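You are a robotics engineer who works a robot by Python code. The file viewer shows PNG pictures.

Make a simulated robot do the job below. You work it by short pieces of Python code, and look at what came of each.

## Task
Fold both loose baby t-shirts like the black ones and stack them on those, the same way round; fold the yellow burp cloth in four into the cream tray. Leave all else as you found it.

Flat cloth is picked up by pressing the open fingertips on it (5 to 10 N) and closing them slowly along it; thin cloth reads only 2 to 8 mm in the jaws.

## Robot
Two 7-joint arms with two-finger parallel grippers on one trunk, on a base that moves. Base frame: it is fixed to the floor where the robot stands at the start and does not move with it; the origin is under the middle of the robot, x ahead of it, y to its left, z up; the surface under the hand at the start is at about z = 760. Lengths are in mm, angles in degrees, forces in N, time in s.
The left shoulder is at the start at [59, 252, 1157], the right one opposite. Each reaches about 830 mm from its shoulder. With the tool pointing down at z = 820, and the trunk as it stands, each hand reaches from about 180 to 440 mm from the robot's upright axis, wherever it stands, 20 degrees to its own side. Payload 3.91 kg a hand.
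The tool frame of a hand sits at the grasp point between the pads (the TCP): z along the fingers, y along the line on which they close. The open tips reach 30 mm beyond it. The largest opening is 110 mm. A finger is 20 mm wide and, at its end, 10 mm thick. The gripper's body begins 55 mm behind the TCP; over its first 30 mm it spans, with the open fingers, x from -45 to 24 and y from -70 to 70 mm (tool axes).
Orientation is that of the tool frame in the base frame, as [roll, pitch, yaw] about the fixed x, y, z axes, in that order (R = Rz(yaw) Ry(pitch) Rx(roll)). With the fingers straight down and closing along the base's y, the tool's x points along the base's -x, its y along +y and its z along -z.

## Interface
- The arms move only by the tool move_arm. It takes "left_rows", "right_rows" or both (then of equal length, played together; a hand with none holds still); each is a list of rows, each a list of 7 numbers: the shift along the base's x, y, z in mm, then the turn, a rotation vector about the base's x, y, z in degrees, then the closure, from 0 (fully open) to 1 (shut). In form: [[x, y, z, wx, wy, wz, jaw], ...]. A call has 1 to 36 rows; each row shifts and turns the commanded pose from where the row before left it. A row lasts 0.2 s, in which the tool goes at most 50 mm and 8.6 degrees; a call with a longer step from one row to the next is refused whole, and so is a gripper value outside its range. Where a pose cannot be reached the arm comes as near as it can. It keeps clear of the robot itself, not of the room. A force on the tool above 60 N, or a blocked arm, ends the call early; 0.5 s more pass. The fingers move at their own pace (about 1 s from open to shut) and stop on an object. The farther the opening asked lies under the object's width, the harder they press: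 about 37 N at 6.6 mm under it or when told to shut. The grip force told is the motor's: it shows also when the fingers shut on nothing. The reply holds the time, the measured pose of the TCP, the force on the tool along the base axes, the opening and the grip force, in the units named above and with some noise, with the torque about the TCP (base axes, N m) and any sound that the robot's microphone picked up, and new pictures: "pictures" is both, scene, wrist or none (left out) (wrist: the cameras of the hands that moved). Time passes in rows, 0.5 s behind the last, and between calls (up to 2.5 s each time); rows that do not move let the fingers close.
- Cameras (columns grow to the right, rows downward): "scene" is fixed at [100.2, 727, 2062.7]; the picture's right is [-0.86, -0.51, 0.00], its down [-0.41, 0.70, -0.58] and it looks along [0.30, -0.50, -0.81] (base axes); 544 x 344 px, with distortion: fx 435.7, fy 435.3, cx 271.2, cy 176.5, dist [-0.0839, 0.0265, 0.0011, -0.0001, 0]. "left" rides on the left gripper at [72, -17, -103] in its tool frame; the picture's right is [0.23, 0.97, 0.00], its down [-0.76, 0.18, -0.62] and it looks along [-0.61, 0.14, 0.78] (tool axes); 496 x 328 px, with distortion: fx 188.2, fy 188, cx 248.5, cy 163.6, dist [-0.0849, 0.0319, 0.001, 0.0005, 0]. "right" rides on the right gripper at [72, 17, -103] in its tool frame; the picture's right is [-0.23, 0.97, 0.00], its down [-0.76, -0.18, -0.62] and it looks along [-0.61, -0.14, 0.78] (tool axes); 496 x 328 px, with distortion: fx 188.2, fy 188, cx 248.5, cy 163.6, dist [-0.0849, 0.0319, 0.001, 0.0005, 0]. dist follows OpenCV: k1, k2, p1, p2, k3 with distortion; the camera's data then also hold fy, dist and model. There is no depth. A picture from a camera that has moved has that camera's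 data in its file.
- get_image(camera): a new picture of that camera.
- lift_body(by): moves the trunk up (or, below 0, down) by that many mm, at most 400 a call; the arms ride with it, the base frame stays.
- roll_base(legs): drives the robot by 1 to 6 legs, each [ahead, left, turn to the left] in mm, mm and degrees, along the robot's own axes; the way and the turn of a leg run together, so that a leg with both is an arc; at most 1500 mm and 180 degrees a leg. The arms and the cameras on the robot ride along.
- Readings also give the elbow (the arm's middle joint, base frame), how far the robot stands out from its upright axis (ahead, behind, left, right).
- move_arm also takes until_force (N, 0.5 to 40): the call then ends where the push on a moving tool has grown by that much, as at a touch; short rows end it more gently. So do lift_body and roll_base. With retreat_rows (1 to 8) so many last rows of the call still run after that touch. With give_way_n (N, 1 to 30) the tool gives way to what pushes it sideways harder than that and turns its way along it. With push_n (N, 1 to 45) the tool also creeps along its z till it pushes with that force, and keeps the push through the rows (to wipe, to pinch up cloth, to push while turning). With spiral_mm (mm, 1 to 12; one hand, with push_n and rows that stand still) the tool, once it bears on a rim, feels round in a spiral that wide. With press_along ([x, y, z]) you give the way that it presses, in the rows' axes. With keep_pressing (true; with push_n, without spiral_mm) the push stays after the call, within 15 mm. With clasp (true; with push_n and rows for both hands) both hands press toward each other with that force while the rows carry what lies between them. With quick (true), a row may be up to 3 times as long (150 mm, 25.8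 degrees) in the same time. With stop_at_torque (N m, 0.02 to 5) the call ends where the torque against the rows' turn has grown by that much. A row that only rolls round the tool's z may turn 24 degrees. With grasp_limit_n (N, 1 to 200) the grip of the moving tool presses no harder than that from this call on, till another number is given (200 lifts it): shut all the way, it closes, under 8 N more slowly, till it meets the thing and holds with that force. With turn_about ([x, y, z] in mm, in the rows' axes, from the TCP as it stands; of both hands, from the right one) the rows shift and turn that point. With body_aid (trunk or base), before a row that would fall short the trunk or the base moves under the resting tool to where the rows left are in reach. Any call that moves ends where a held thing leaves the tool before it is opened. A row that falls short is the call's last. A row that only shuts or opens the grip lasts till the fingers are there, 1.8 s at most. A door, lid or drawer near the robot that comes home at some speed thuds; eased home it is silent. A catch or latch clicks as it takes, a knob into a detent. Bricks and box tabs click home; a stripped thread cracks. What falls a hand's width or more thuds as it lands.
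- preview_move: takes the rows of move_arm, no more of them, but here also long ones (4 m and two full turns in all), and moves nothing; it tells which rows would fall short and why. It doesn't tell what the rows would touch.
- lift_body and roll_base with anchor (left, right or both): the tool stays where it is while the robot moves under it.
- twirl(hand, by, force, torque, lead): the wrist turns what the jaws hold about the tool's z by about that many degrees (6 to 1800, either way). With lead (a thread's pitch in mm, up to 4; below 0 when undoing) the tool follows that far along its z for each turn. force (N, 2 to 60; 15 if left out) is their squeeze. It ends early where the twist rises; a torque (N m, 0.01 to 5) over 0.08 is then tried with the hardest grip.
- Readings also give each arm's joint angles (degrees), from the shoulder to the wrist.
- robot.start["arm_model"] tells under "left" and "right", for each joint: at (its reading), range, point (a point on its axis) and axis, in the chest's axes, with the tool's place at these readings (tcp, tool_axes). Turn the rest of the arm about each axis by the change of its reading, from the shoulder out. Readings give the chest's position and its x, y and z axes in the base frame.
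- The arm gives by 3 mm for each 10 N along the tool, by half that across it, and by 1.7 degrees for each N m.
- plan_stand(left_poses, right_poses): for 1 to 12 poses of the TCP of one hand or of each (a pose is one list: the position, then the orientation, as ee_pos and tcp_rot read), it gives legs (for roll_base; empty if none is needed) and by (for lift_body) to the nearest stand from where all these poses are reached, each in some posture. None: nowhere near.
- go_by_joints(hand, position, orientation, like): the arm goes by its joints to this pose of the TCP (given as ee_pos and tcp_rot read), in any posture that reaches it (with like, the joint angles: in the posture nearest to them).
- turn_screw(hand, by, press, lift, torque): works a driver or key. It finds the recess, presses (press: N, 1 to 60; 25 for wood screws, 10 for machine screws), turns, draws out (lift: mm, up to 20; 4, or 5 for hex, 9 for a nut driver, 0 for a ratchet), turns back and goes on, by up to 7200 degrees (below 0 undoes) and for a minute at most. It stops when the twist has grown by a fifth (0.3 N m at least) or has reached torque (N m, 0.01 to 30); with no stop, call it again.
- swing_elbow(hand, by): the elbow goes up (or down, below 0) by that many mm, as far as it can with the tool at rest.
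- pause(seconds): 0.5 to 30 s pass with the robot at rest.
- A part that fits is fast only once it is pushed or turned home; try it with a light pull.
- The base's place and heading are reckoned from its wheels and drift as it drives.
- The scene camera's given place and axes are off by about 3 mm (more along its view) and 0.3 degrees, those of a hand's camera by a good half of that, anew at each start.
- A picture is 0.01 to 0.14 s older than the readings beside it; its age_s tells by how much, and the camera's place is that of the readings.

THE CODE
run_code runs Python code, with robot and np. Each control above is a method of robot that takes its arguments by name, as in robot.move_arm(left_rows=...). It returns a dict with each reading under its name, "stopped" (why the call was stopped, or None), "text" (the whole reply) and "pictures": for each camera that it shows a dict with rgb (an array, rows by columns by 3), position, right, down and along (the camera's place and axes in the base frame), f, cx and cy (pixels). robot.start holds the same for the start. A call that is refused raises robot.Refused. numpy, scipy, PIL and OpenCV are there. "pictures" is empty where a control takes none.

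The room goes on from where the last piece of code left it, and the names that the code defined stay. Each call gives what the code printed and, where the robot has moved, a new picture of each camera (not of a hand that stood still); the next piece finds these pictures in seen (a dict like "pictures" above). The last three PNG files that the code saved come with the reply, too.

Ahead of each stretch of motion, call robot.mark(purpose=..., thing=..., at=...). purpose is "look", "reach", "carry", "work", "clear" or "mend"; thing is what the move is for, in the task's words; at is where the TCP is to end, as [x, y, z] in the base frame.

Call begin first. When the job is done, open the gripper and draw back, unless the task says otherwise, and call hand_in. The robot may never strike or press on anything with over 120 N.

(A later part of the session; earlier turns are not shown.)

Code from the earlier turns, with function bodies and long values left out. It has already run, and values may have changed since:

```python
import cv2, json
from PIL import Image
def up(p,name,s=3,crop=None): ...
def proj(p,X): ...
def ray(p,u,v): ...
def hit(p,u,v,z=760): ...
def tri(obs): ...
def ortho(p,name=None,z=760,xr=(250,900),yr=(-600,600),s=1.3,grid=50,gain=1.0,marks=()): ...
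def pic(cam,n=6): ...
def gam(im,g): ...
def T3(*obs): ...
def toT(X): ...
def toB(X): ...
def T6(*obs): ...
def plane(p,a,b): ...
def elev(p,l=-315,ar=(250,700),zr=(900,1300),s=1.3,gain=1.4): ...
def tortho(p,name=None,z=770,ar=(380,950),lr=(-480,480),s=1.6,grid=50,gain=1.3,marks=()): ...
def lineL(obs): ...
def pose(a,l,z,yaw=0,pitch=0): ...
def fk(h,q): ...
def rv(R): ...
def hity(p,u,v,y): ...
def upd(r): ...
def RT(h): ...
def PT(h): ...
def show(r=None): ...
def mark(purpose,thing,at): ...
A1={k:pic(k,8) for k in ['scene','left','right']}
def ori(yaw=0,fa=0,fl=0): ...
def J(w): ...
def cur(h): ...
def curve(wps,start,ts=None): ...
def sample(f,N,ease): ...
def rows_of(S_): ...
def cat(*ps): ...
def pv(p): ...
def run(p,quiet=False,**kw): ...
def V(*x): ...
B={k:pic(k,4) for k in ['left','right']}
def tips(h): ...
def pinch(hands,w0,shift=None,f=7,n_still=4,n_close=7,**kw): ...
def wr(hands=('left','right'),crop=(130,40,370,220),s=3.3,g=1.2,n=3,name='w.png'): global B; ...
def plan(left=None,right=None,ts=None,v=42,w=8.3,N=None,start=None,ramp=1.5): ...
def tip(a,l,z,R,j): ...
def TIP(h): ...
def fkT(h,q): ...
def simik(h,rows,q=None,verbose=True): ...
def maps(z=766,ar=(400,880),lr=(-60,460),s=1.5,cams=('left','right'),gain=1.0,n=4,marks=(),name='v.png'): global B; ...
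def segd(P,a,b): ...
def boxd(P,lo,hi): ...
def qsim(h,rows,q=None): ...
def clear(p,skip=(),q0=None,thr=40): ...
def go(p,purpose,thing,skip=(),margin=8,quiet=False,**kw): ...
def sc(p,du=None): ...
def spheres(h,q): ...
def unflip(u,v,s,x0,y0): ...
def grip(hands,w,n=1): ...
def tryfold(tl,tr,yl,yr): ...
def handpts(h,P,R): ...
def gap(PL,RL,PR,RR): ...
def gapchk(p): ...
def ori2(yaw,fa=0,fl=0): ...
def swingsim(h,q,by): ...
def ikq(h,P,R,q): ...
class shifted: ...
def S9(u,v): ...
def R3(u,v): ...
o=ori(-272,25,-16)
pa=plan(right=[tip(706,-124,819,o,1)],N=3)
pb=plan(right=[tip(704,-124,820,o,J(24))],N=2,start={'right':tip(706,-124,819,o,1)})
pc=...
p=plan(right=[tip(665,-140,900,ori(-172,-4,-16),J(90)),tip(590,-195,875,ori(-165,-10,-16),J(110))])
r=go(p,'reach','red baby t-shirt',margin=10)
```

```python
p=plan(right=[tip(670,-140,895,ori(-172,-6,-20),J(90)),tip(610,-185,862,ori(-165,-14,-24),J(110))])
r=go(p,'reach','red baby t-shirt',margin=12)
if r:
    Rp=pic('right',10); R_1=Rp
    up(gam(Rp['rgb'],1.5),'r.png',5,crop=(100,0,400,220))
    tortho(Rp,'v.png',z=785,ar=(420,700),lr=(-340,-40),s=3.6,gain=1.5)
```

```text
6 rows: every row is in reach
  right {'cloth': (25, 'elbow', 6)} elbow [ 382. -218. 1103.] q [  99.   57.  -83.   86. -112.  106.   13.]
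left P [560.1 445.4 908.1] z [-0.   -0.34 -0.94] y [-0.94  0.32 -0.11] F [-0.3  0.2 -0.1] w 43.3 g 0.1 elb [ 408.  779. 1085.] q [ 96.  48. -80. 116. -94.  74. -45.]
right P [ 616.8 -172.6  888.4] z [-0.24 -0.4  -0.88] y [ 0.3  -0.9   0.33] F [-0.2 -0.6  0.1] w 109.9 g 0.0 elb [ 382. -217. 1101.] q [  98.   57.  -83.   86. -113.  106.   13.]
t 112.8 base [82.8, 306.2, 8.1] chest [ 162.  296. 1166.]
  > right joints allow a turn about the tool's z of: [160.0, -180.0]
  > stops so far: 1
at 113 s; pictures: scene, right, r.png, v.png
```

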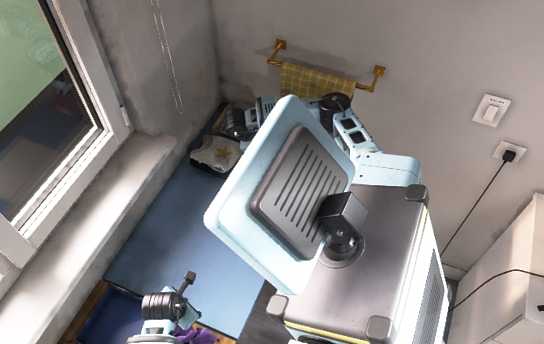

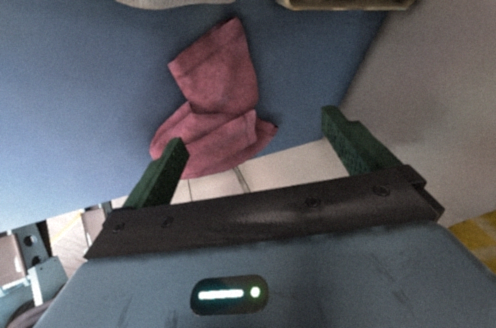

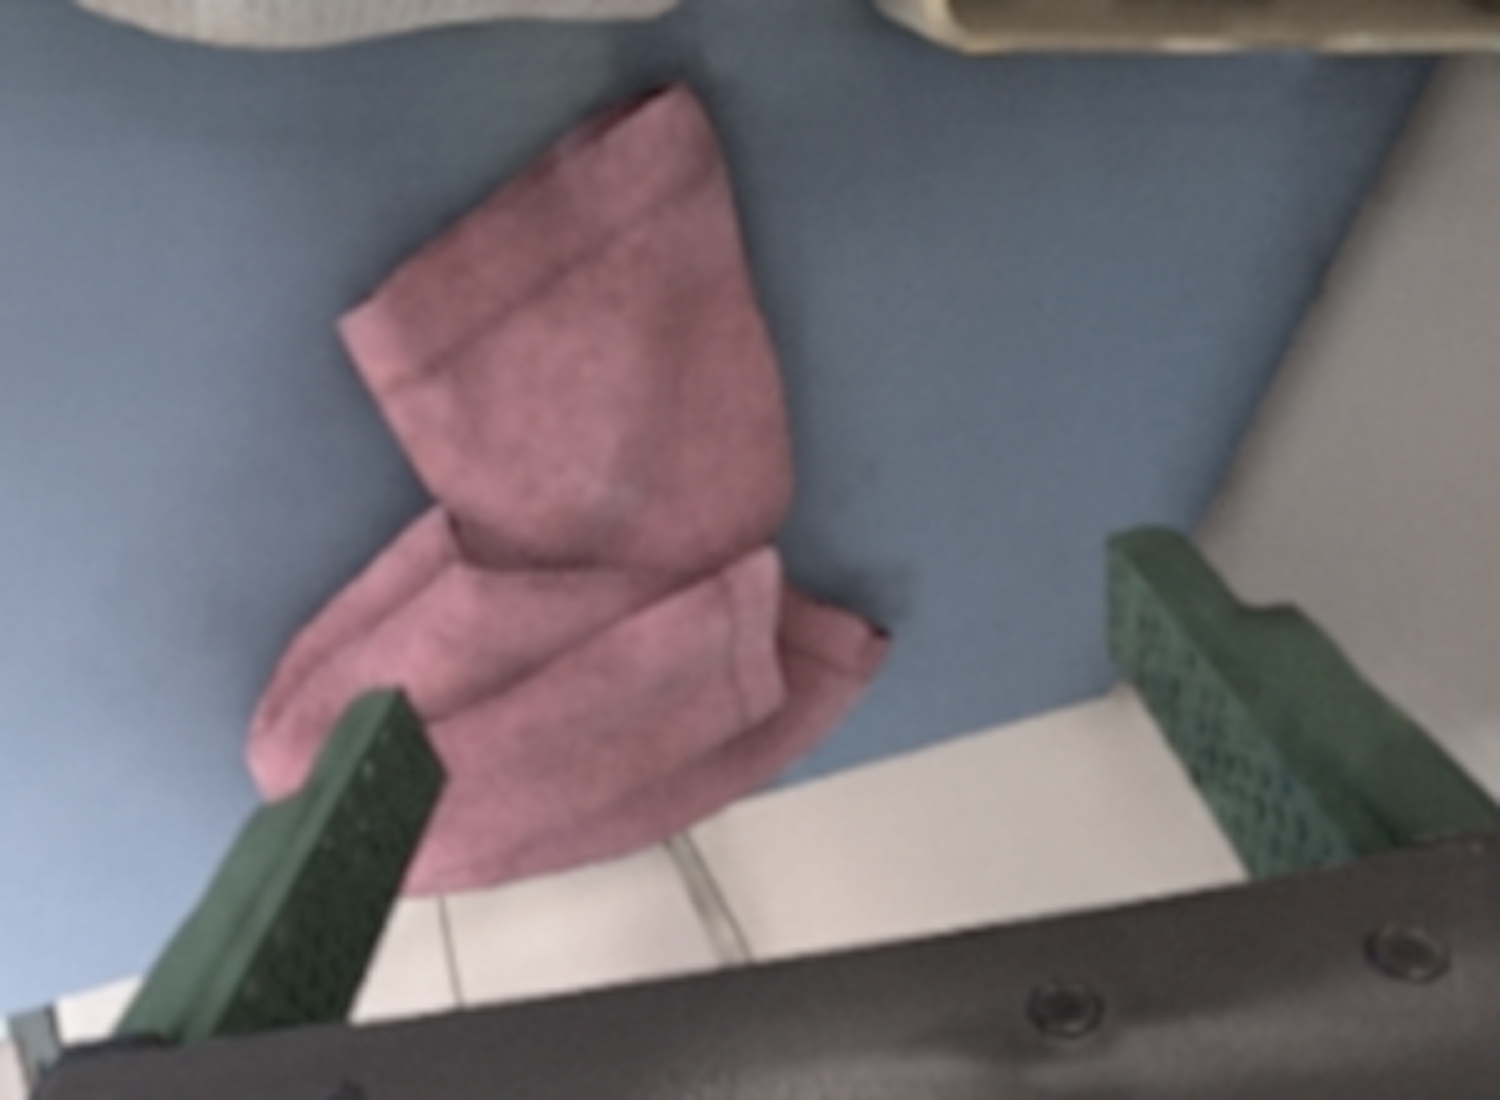

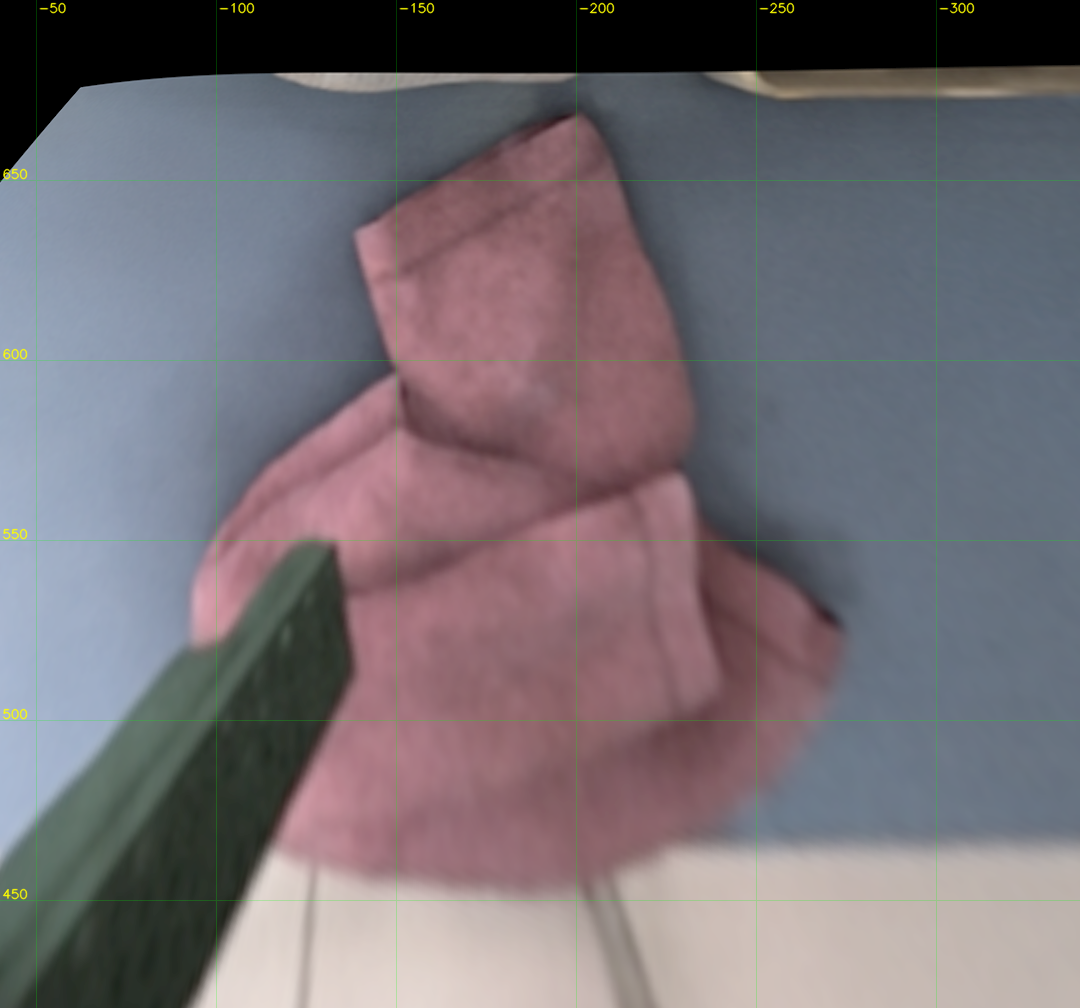

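```python
def R5(u,v): return (R_1,100+(u+.5)/5-.5,(v+.5)/5-.5)
A1r=A1['right']
def fromortho(p,a,l,z=770): return (p,*proj(p,toB([a,l,z])))
for nm,x,y in [('tip',R5(683,82),fromortho(A1r,665,-208)),('cuff low',R5(337,322),fromortho(A1r,628,-136))]:
    X,e=tri([x,y]);print(nm,toT(X).round(),e)
for z in(762,770,780): print(z,toT(hit(*R5(683,82),z)).round(),toT(hit(*R5(337,322),z)).round(),toT(hit(*R5(745,290),z)).round())
```

```text
tip [ 665. -207.  772.] [0.3, 0.3]
cuff low [ 627. -139.  764.] [0.5, 0.5]
762 [ 663. -210.  762.] [ 626. -139.  762.] [ 623. -227.  762.]
770 [ 665. -207.  770.] [ 629. -139.  770.] [ 627. -223.  770.]
780 [ 668. -203.  780.] [ 633. -139.  780.] [ 631. -218.  780.]
at 113 s; pictures: none, as the robot has not moved
```

```python
u=V(0.41,-0.91,0); o=ori(-156,-3,6.5)
p=plan(right=[tip(640,-198,812,ori(-158,-6,-4),J(56)),tip(646,-203,770,o,J(42))],v=32)
r=go(p,'reach','red baby t-shirt',margin=0,quiet=True)
if r:
    r=pinch(['right'],42,shift={'right':-10*u},n_still=3)
    wr(hands=('right',),s=4,crop=(110,0,410,220),g=1.5)
```

```text
6 rows: every row is in reach
  right {'rail': (33, 'elbow', 4), 'cloth': (13, 'fore', 6)} elbow [ 360. -225. 1070.] q [ 86.  59. -74.  65. -92.  78. -20.]
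left P [559.3 445.5 907.9] z [-0.   -0.34 -0.94] y [-0.94  0.32 -0.11] F [-0.5  0.3 -0.1] w 43.3 g 0.0 elb [ 408.  779. 1085.] q [ 96.  48. -80. 116. -94.  74. -45.]
right P [ 642.9 -196.8  786.6] z [-0.05  0.11 -0.99] y [ 0.4  -0.91 -0.12] F [ 0.7 -1.9  7.1] w 3.3 g 36.9 elb [ 358. -224. 1067.] q [ 85.  59. -76.  66. -92.  76. -18.]
t 116.9 base [82.8, 306.2, 8.1] chest [ 161.  296. 1166.]
  > right joints allow a turn about the tool's z of: [190.0, -150.0]
  > stops so far: 1
at 117 s; pictures: scene, right, w.png
```

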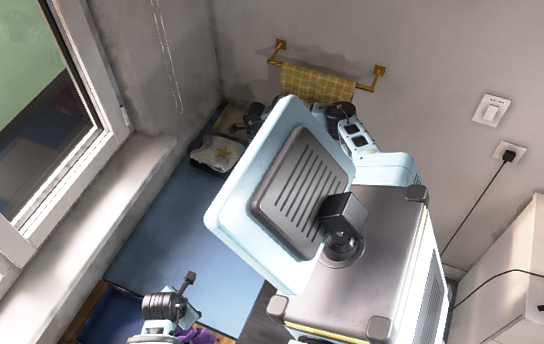

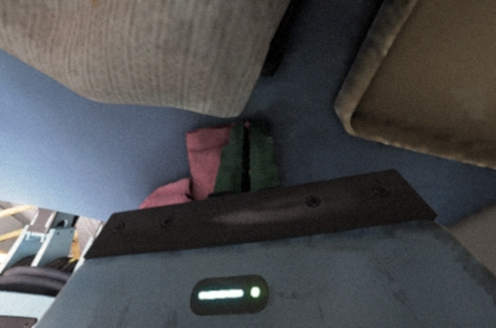

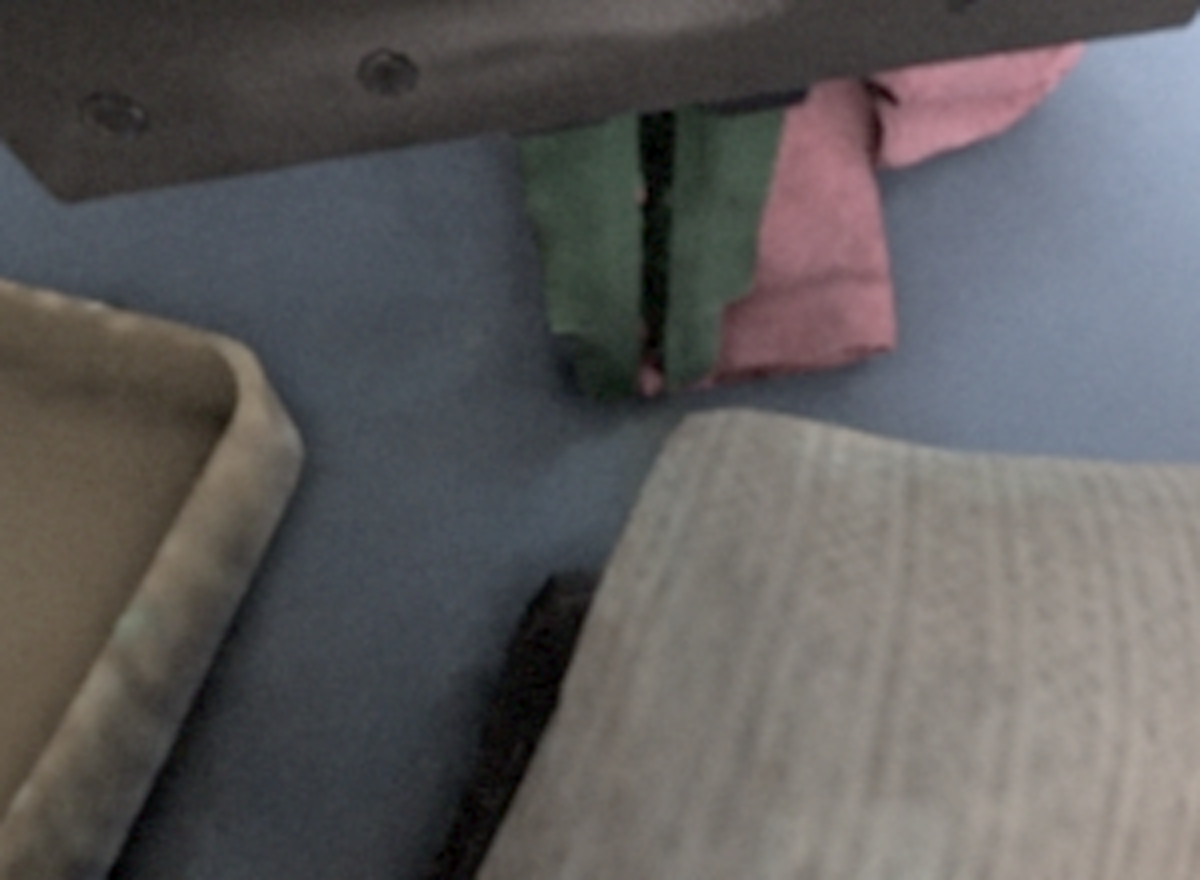

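```python
Rw=[tip(632,-160,850,ori(-160,-3,0),1),tip(615,-50,980,ori(-175,3,3),1),tip(610,70,1110,ori(-200,12,12),1),tip(610,130,1225,ori(-225,20,25),1)]
Lw=[tip(565,430,890,ori(75,0,-28),J(44)),tip(575,415,910,ori(80,0,-40),J(44)),tip(585,400,930,ori(85,0,-52),J(44)),tip(595,385,950,ori(90,0,-62),J(44))]
p=plan(right=Rw,left=Lw)
r=go(p,'work','red baby t-shirt',margin=8)
if r:
    B={k:pic(k,3) for k in('left','right','scene')}
    up(gam(B['left']['rgb'],1.3),'l.png',4,crop=(100,0,400,230));up(gam(B['right']['rgb'],1.3),'r.png',4,crop=(100,0,400,230));up(gam(B['scene']['rgb'],1.3),'s.png',6,crop=(110,100,300,300))
```

```text
16 rows: every row is in reach
  left {} elbow [ 373.  794. 1042.] q [ 81.  51. -64. 106. -62.  51. -57.]
  right {'rail': (14, 'elbow', 5), 'cloth': (-4, 'elbow', 5)} elbow [ 426. -175. 1218.] q [125.  46. -56. 105. -78.  96. 111.]
NOT RUN
at 117 s; pictures: scene
```

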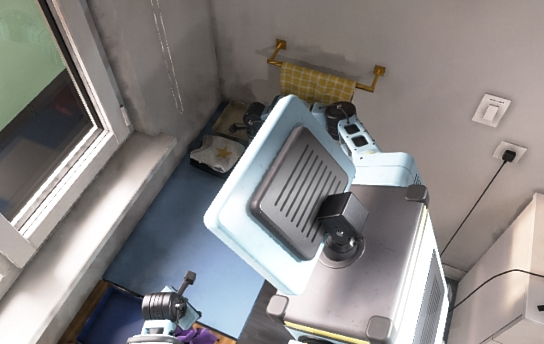

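```python
Rw=[tip(636,-150,825,ori(-160,-8,-12),1),tip(630,-20,930,ori(-175,-4,-10),1),tip(620,90,1090,ori(-200,8,5),1),tip(610,140,1225,ori(-225,20,22),1)]
p=plan(right=Rw,left=Lw)
r=go(p,'work','red baby t-shirt',margin=8)
def three(g=1.3,sc_=(110,100,300,300)):
    global B
    B={k:pic(k,3) for k in('left','right','scene')}
    up(gam(B['left']['rgb'],g),'l.png',4,crop=(100,0,400,230));up(gam(B['right']['rgb'],g),'r.png',4,crop=(100,0,400,230));up(gam(B['scene']['rgb'],g),'s.png',6,crop=sc_)
if r: three()
```

```text
17 rows: every row is in reach
  left {} elbow [ 373.  794. 1042.] q [ 81.  51. -64. 106. -62.  51. -57.]
  right {'rail': (39, 'elbow', 2), 'cloth': (17, 'elbow', 1)} elbow [ 444. -155. 1214.] q [123.  41. -52. 105. -82. 102. 113.]
left P [595.7 411.6 964.3] z [ 0.   -0.88 -0.47] y [-1. -0. -0.] F [-0.4 -0.  -0.5] w 43.3 g 0.0 elb [ 372.  793. 1040.] q [ 80.  51. -64. 106. -62.  51. -57.]
right P [ 599.2  129.5 1249. ] z [ 0.34  0.37 -0.87] y [-0.61 -0.61 -0.5 ] F [ 0.1 -0.3 -0.7] w 3.0 g 37.3 elb [ 429. -167. 1234.] q [129.  44. -61. 105. -78.  96. 112.]
t 120.7 base [82.8, 306.2, 8.1] chest [ 162.  296. 1166.]
  > left joints allow a turn about the tool's z of: [120.0, -290.0]
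  > right joints allow a turn about the tool's z of: [60.0, -280.0]
  > stops so far: 1
at 122 s; pictures: scene, right, left, l.png, r.png, s.png
```

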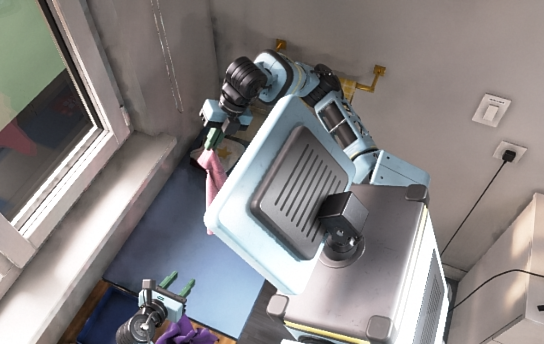

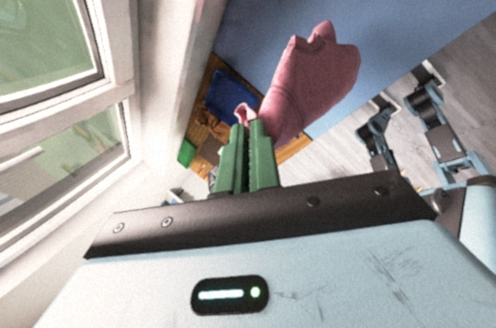

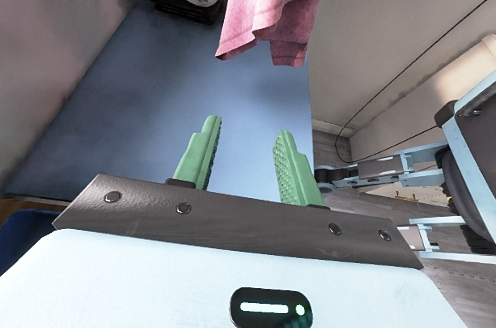

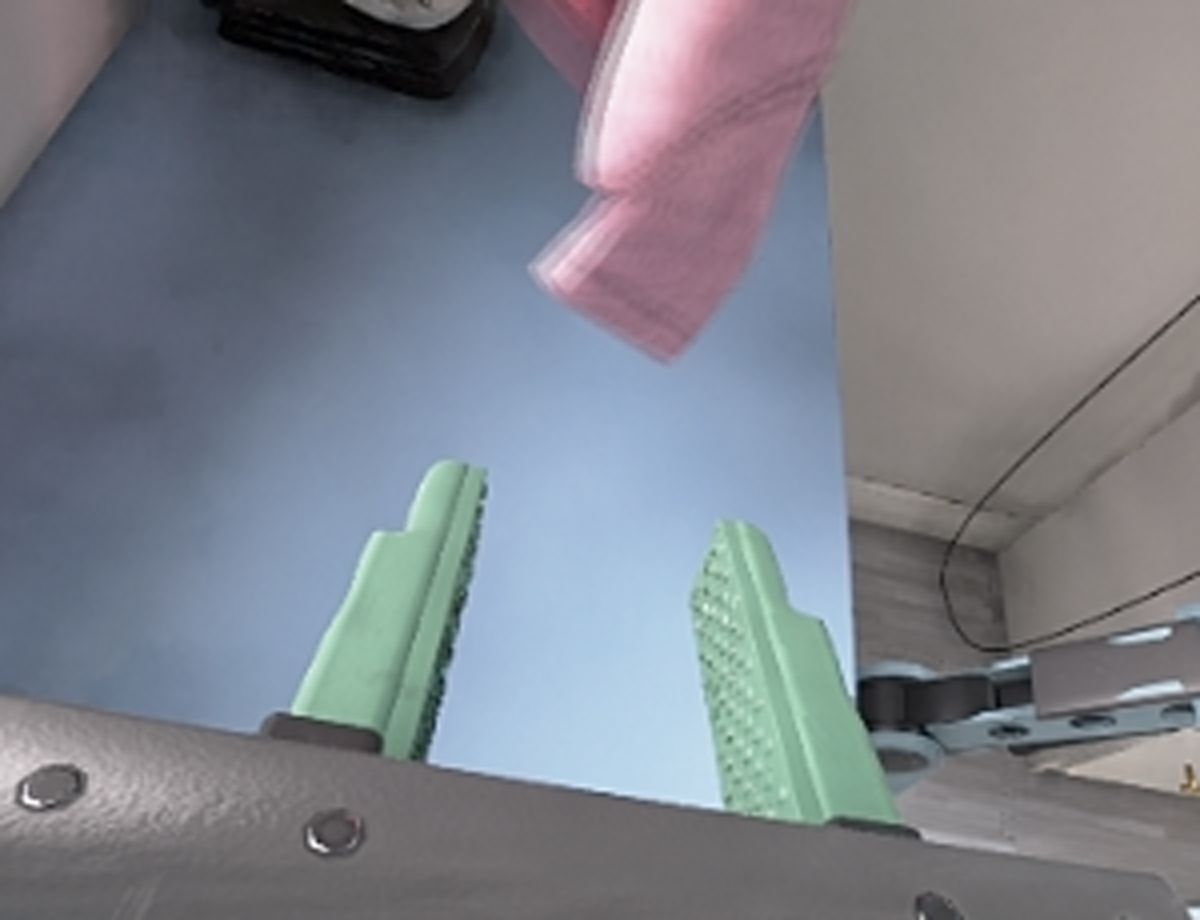

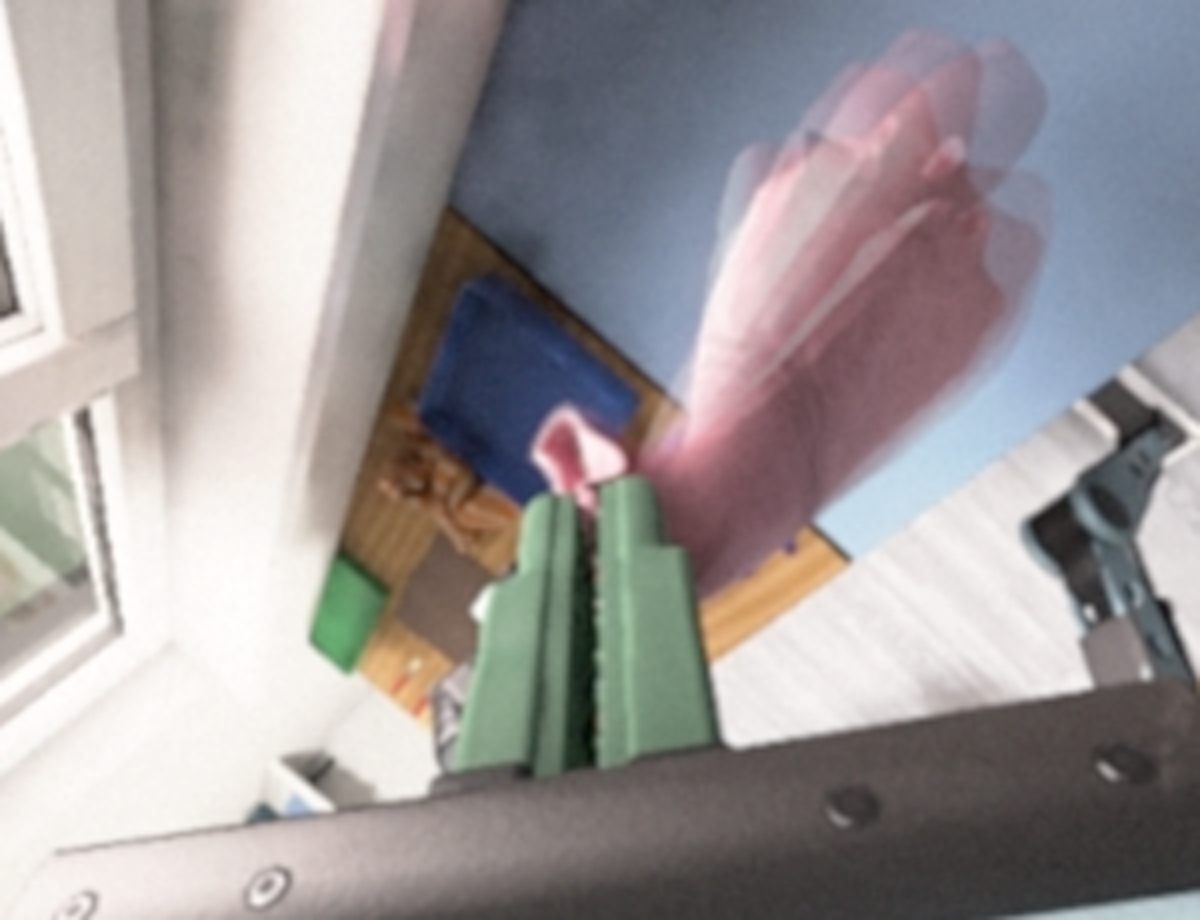

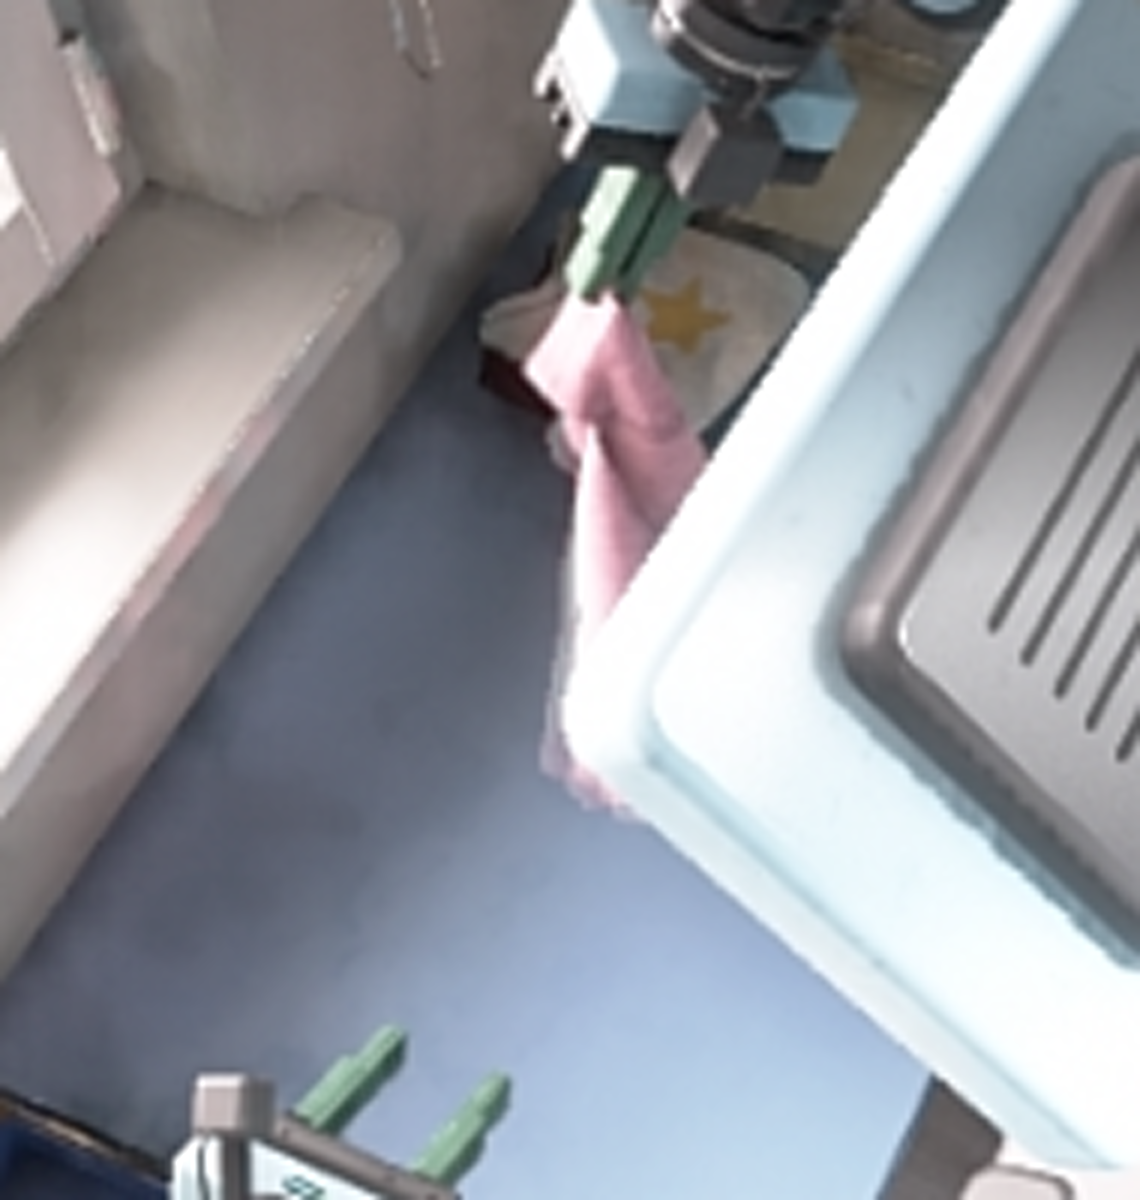

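```python
r=upd(robot.pause(seconds=6))
ims=[pic('left',1) for i in range(6)]
Image.fromarray(np.vstack([np.hstack([cv2.resize(gam(p['rgb'][0:130,190:350],1.2),None,fx=3.3,fy=3.3,interpolation=cv2.INTER_CUBIC) for p in ims[k:k+3]]) for k in(0,3)])).save('l.png')
Rp=pic('right',1);up(gam(Rp['rgb'],1.3),'r.png',4,crop=(150,0,450,200))
```

```text
at 131 s; pictures: scene, l.png, r.png
```

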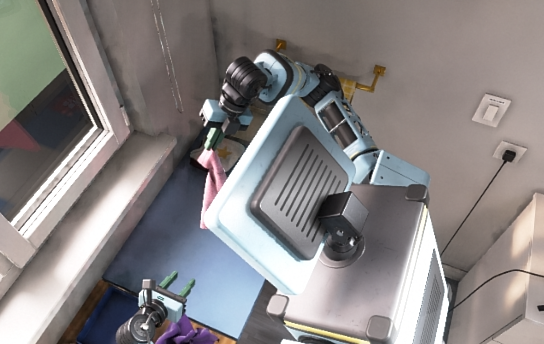

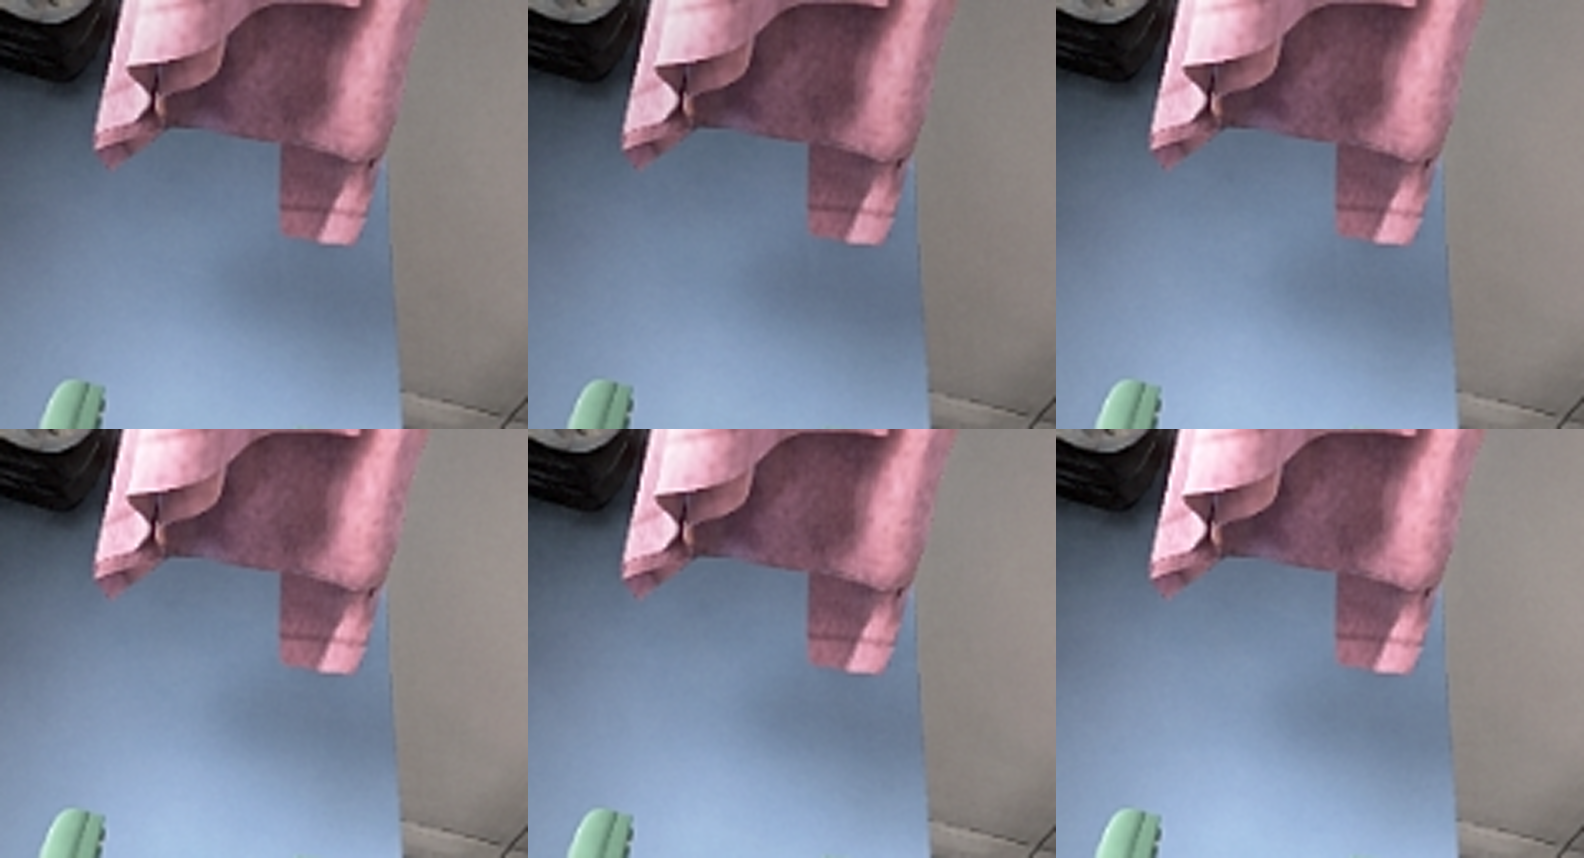

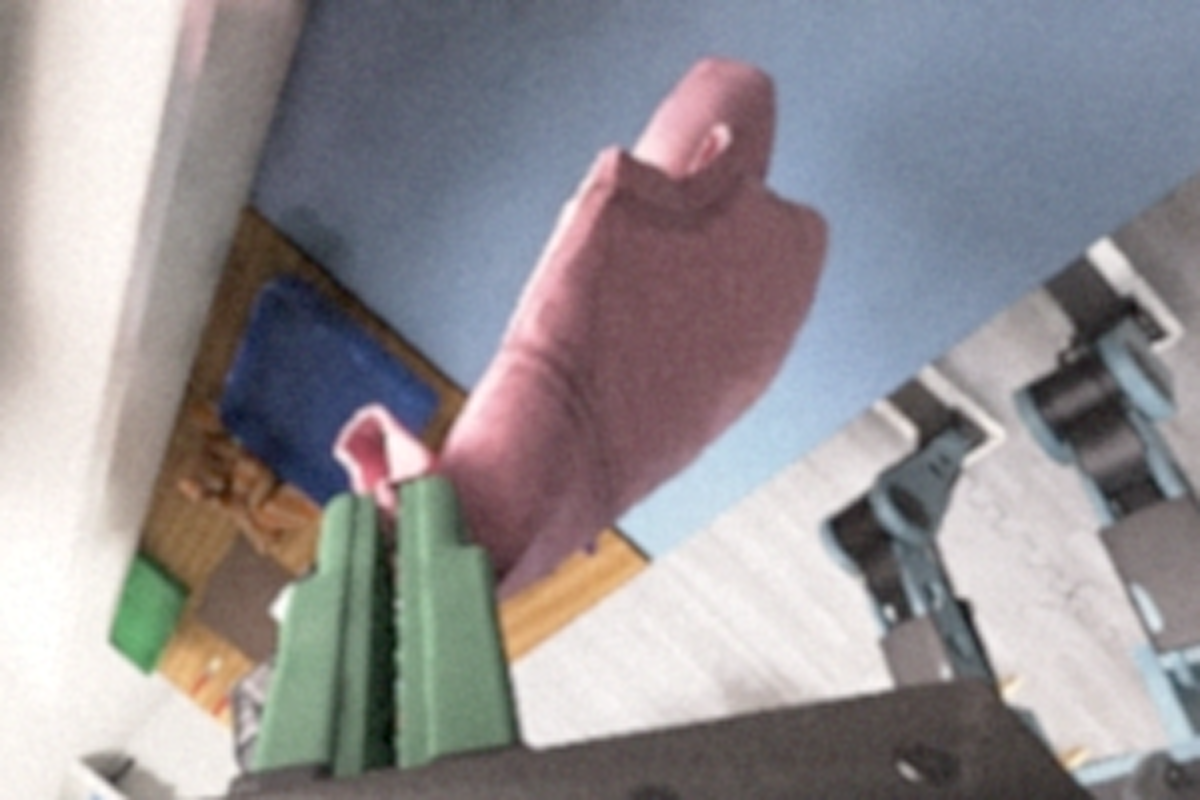

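```python
Lp=ims[-1]
print('shadow',toT(hit(Lp,190+300/3.3,290/3.3,760)).round())
for l in(90,120,150):
    o,d=ray(Lp,190+325/3.3,243/3.3);o=toT(o);d=toT(d);print((o+d*(l-o[1])/d[1]).round())
Rw=[tip(610,140,1232,ori(-150,17,18),1),tip(610,140,1238,ori(-70,15,15),1)]
Lw=[tip(600,355,905,ori(90,0,-68),J(44)),tip(605,320,860,ori(90,0,-74),J(44))]
p=plan(right=Rw,left=Lw)
r=go(p,'reach','red baby t-shirt',margin=8)
if r:
    upd(robot.pause(seconds=4)); three()
```

```text
shadow [507. 115. 760.]
[498.  90. 784.]
[507. 120. 807.]
[516. 150. 831.]
20 rows: every row is in reach
  left {} elbow [373. 731. 957.] q [ 66.  37. -61.  92. -56.  46. -79.]
  right {} elbow [ 458. -126. 1238.] q [127.  35. -55.  97. -81. 111. -43.]
left P [605.2 348.5 868.3] z [-0.   -0.96 -0.28] y [-1.  0.  0.] F [-0.2 -0.1 -0.4] w 43.3 g 0.0 elb [374. 732. 959.] q [ 67.  38. -62.  92. -55.  46. -79.]
right P [ 602.5  133.4 1265.6] z [ 0.26  0.26 -0.93] y [0.9  0.3  0.33] F [-0.1 -0.3 -1. ] w 3.0 g 37.3 elb [ 436. -142. 1270.] q [136.  39. -68.  97. -74. 102. -45.]
t 135.4 base [82.8, 306.2, 8.1] chest [ 162.  296. 1166.]
  > left joints allow a turn about the tool's z of: [100.0, -320.0]
  > right joints allow a turn about the tool's z of: [220.0, -130.0]
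  > stops so far: 1
at 140 s; pictures: scene, right, left, l.png, r.png, s.png
```

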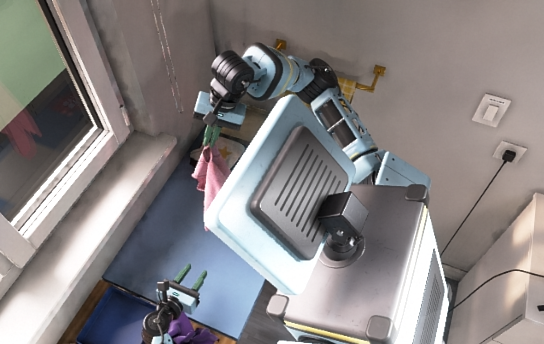

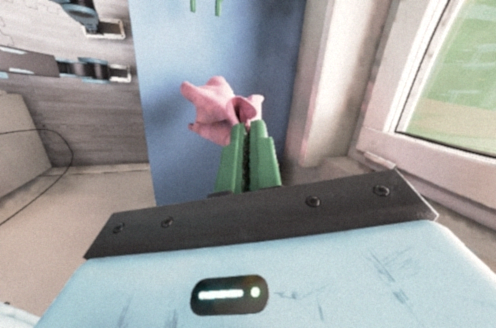

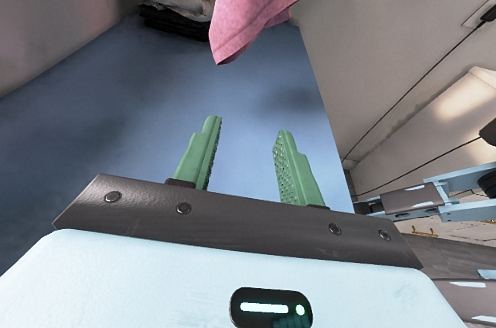

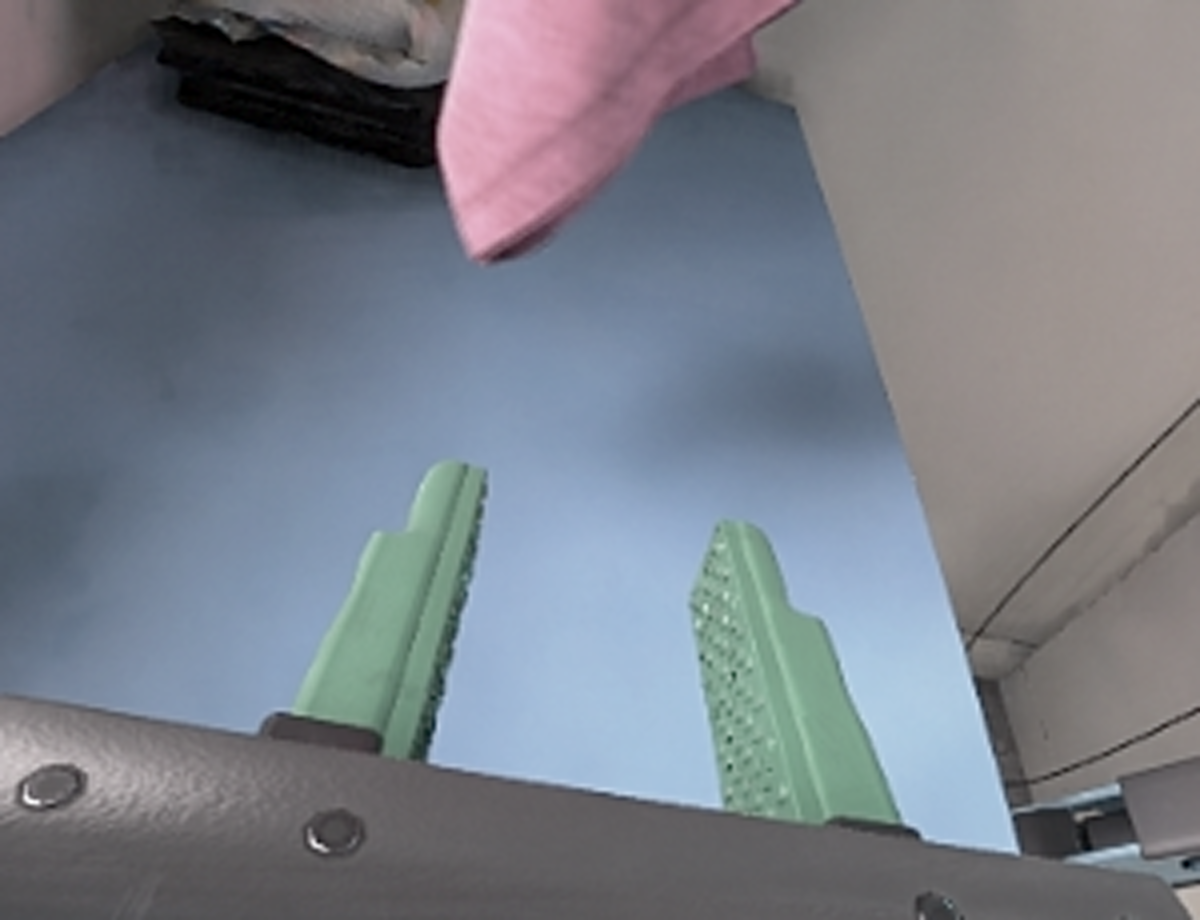

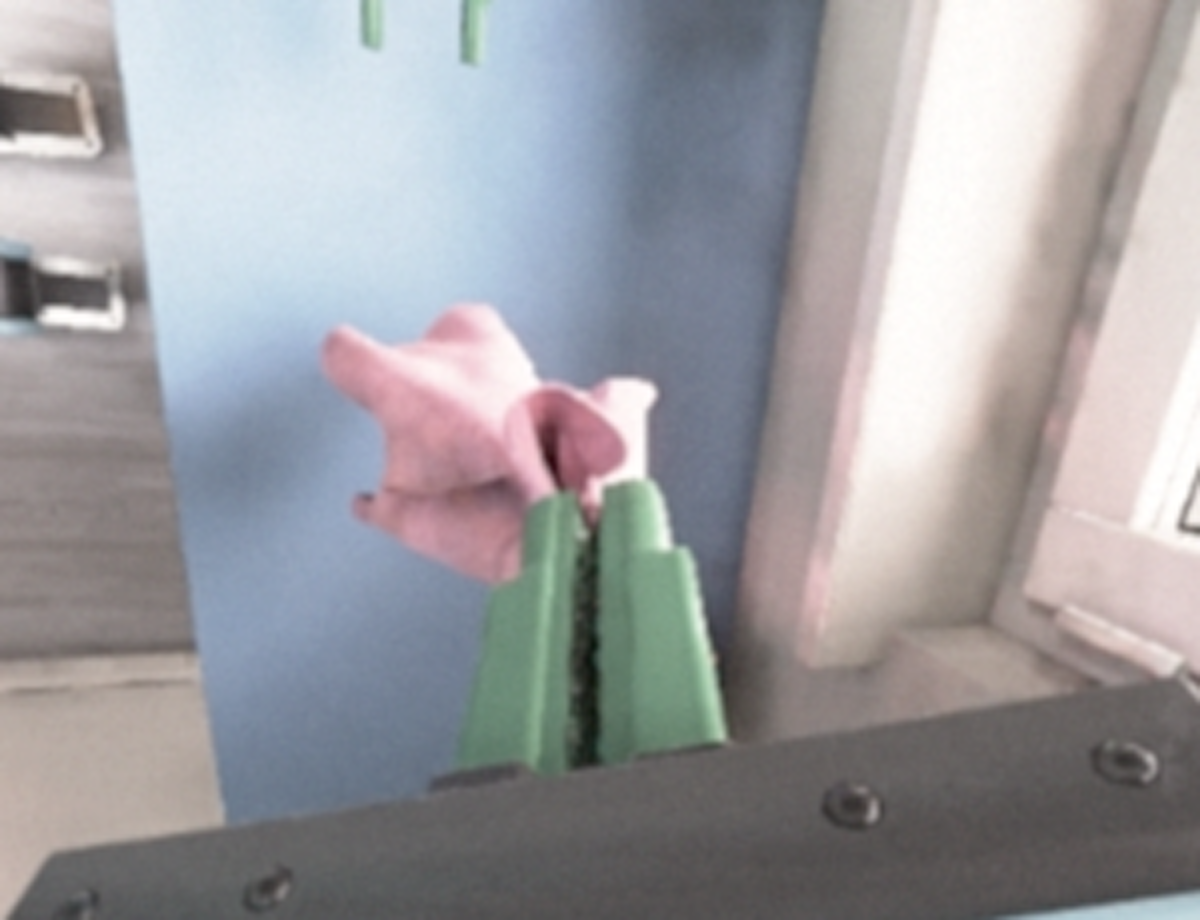

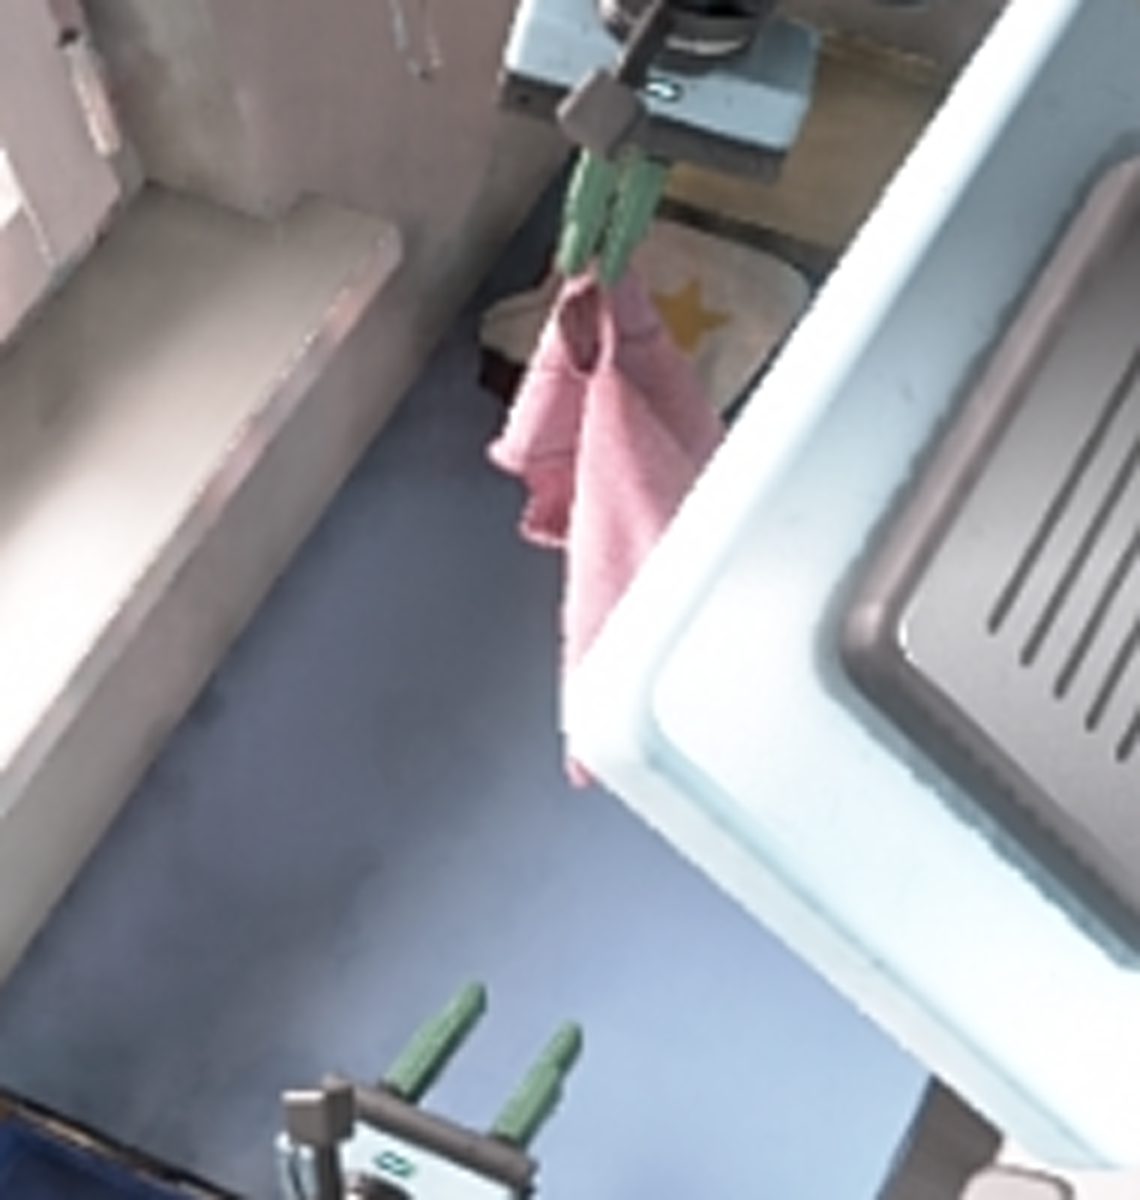

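```python
def cp_(k,u,v,s,x0,y0): 
    p=B[k] if k!='scene' else sc(B[k]); return (p,x0+(u+.5)/s-.5,y0+(v+.5)/s-.5)
X,e=tri([cp_('left',482,262,4,100,0),cp_('scene',580,785,6,110,100)]);print(toT(X).round(),e,(proj(B['right'],X)-[100,0])*4)
for uv in [(460,305),(330,340),(362,505),(655,390)]:
    o,d=ray(*cp_('right',*uv,4,100,0));o=toT(o);d=toT(d);print(uv,[(o+d*(z-o[2])/d[2]).round().tolist() for z in(1050,950,850,800)])
for uv in [(482,262),(748,75),(665,112),(440,130)]:
    o,d=ray(*cp_('left',*uv,4,100,0));o=toT(o);d=toT(d);print(uv,[(o+d*(l-o[1])/d[1]).round().tolist() for l in(200,150,100)])
up(gam(B['left']['rgb'],1.2),'l.png',9,crop=(190,0,330,90))
up(gam(B['scene']['rgb'],1.6),'s.png',9,crop=(0,60,80,180))
```

```text
[649. 173. 833.] [1.8, 1.8] [485.90332923 330.53299319]
(460, 305) [[604.0, 185.0, 1050.0], [616.0, 187.0, 950.0], [628.0, 189.0, 850.0], [634.0, 190.0, 800.0]]
(330, 340) [[554.0, 169.0, 1050.0], [550.0, 166.0, 950.0], [547.0, 163.0, 850.0], [545.0, 161.0, 800.0]]
(362, 505) [[564.0, 103.0, 1050.0], [564.0, 80.0, 950.0], [563.0, 57.0, 850.0], [563.0, 46.0, 800.0]]
(655, 390) [[691.0, 156.0, 1050.0], [729.0, 150.0, 950.0], [768.0, 143.0, 850.0], [787.0, 139.0, 800.0]]
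(482, 262) [[645.0, 200.0, 846.0], [650.0, 150.0, 819.0], [655.0, 100.0, 793.0]]
(748, 75) [[585.0, 200.0, 912.0], [576.0, 150.0, 900.0], [568.0, 100.0, 888.0]]
(665, 112) [[602.0, 200.0, 899.0], [598.0, 150.0, 884.0], [594.0, 100.0, 869.0]]
(440, 130) [[660.0, 200.0, 880.0], [668.0, 150.0, 861.0], [677.0, 100.0, 842.0]]
at 140 s; pictures: l.png, s.png
```

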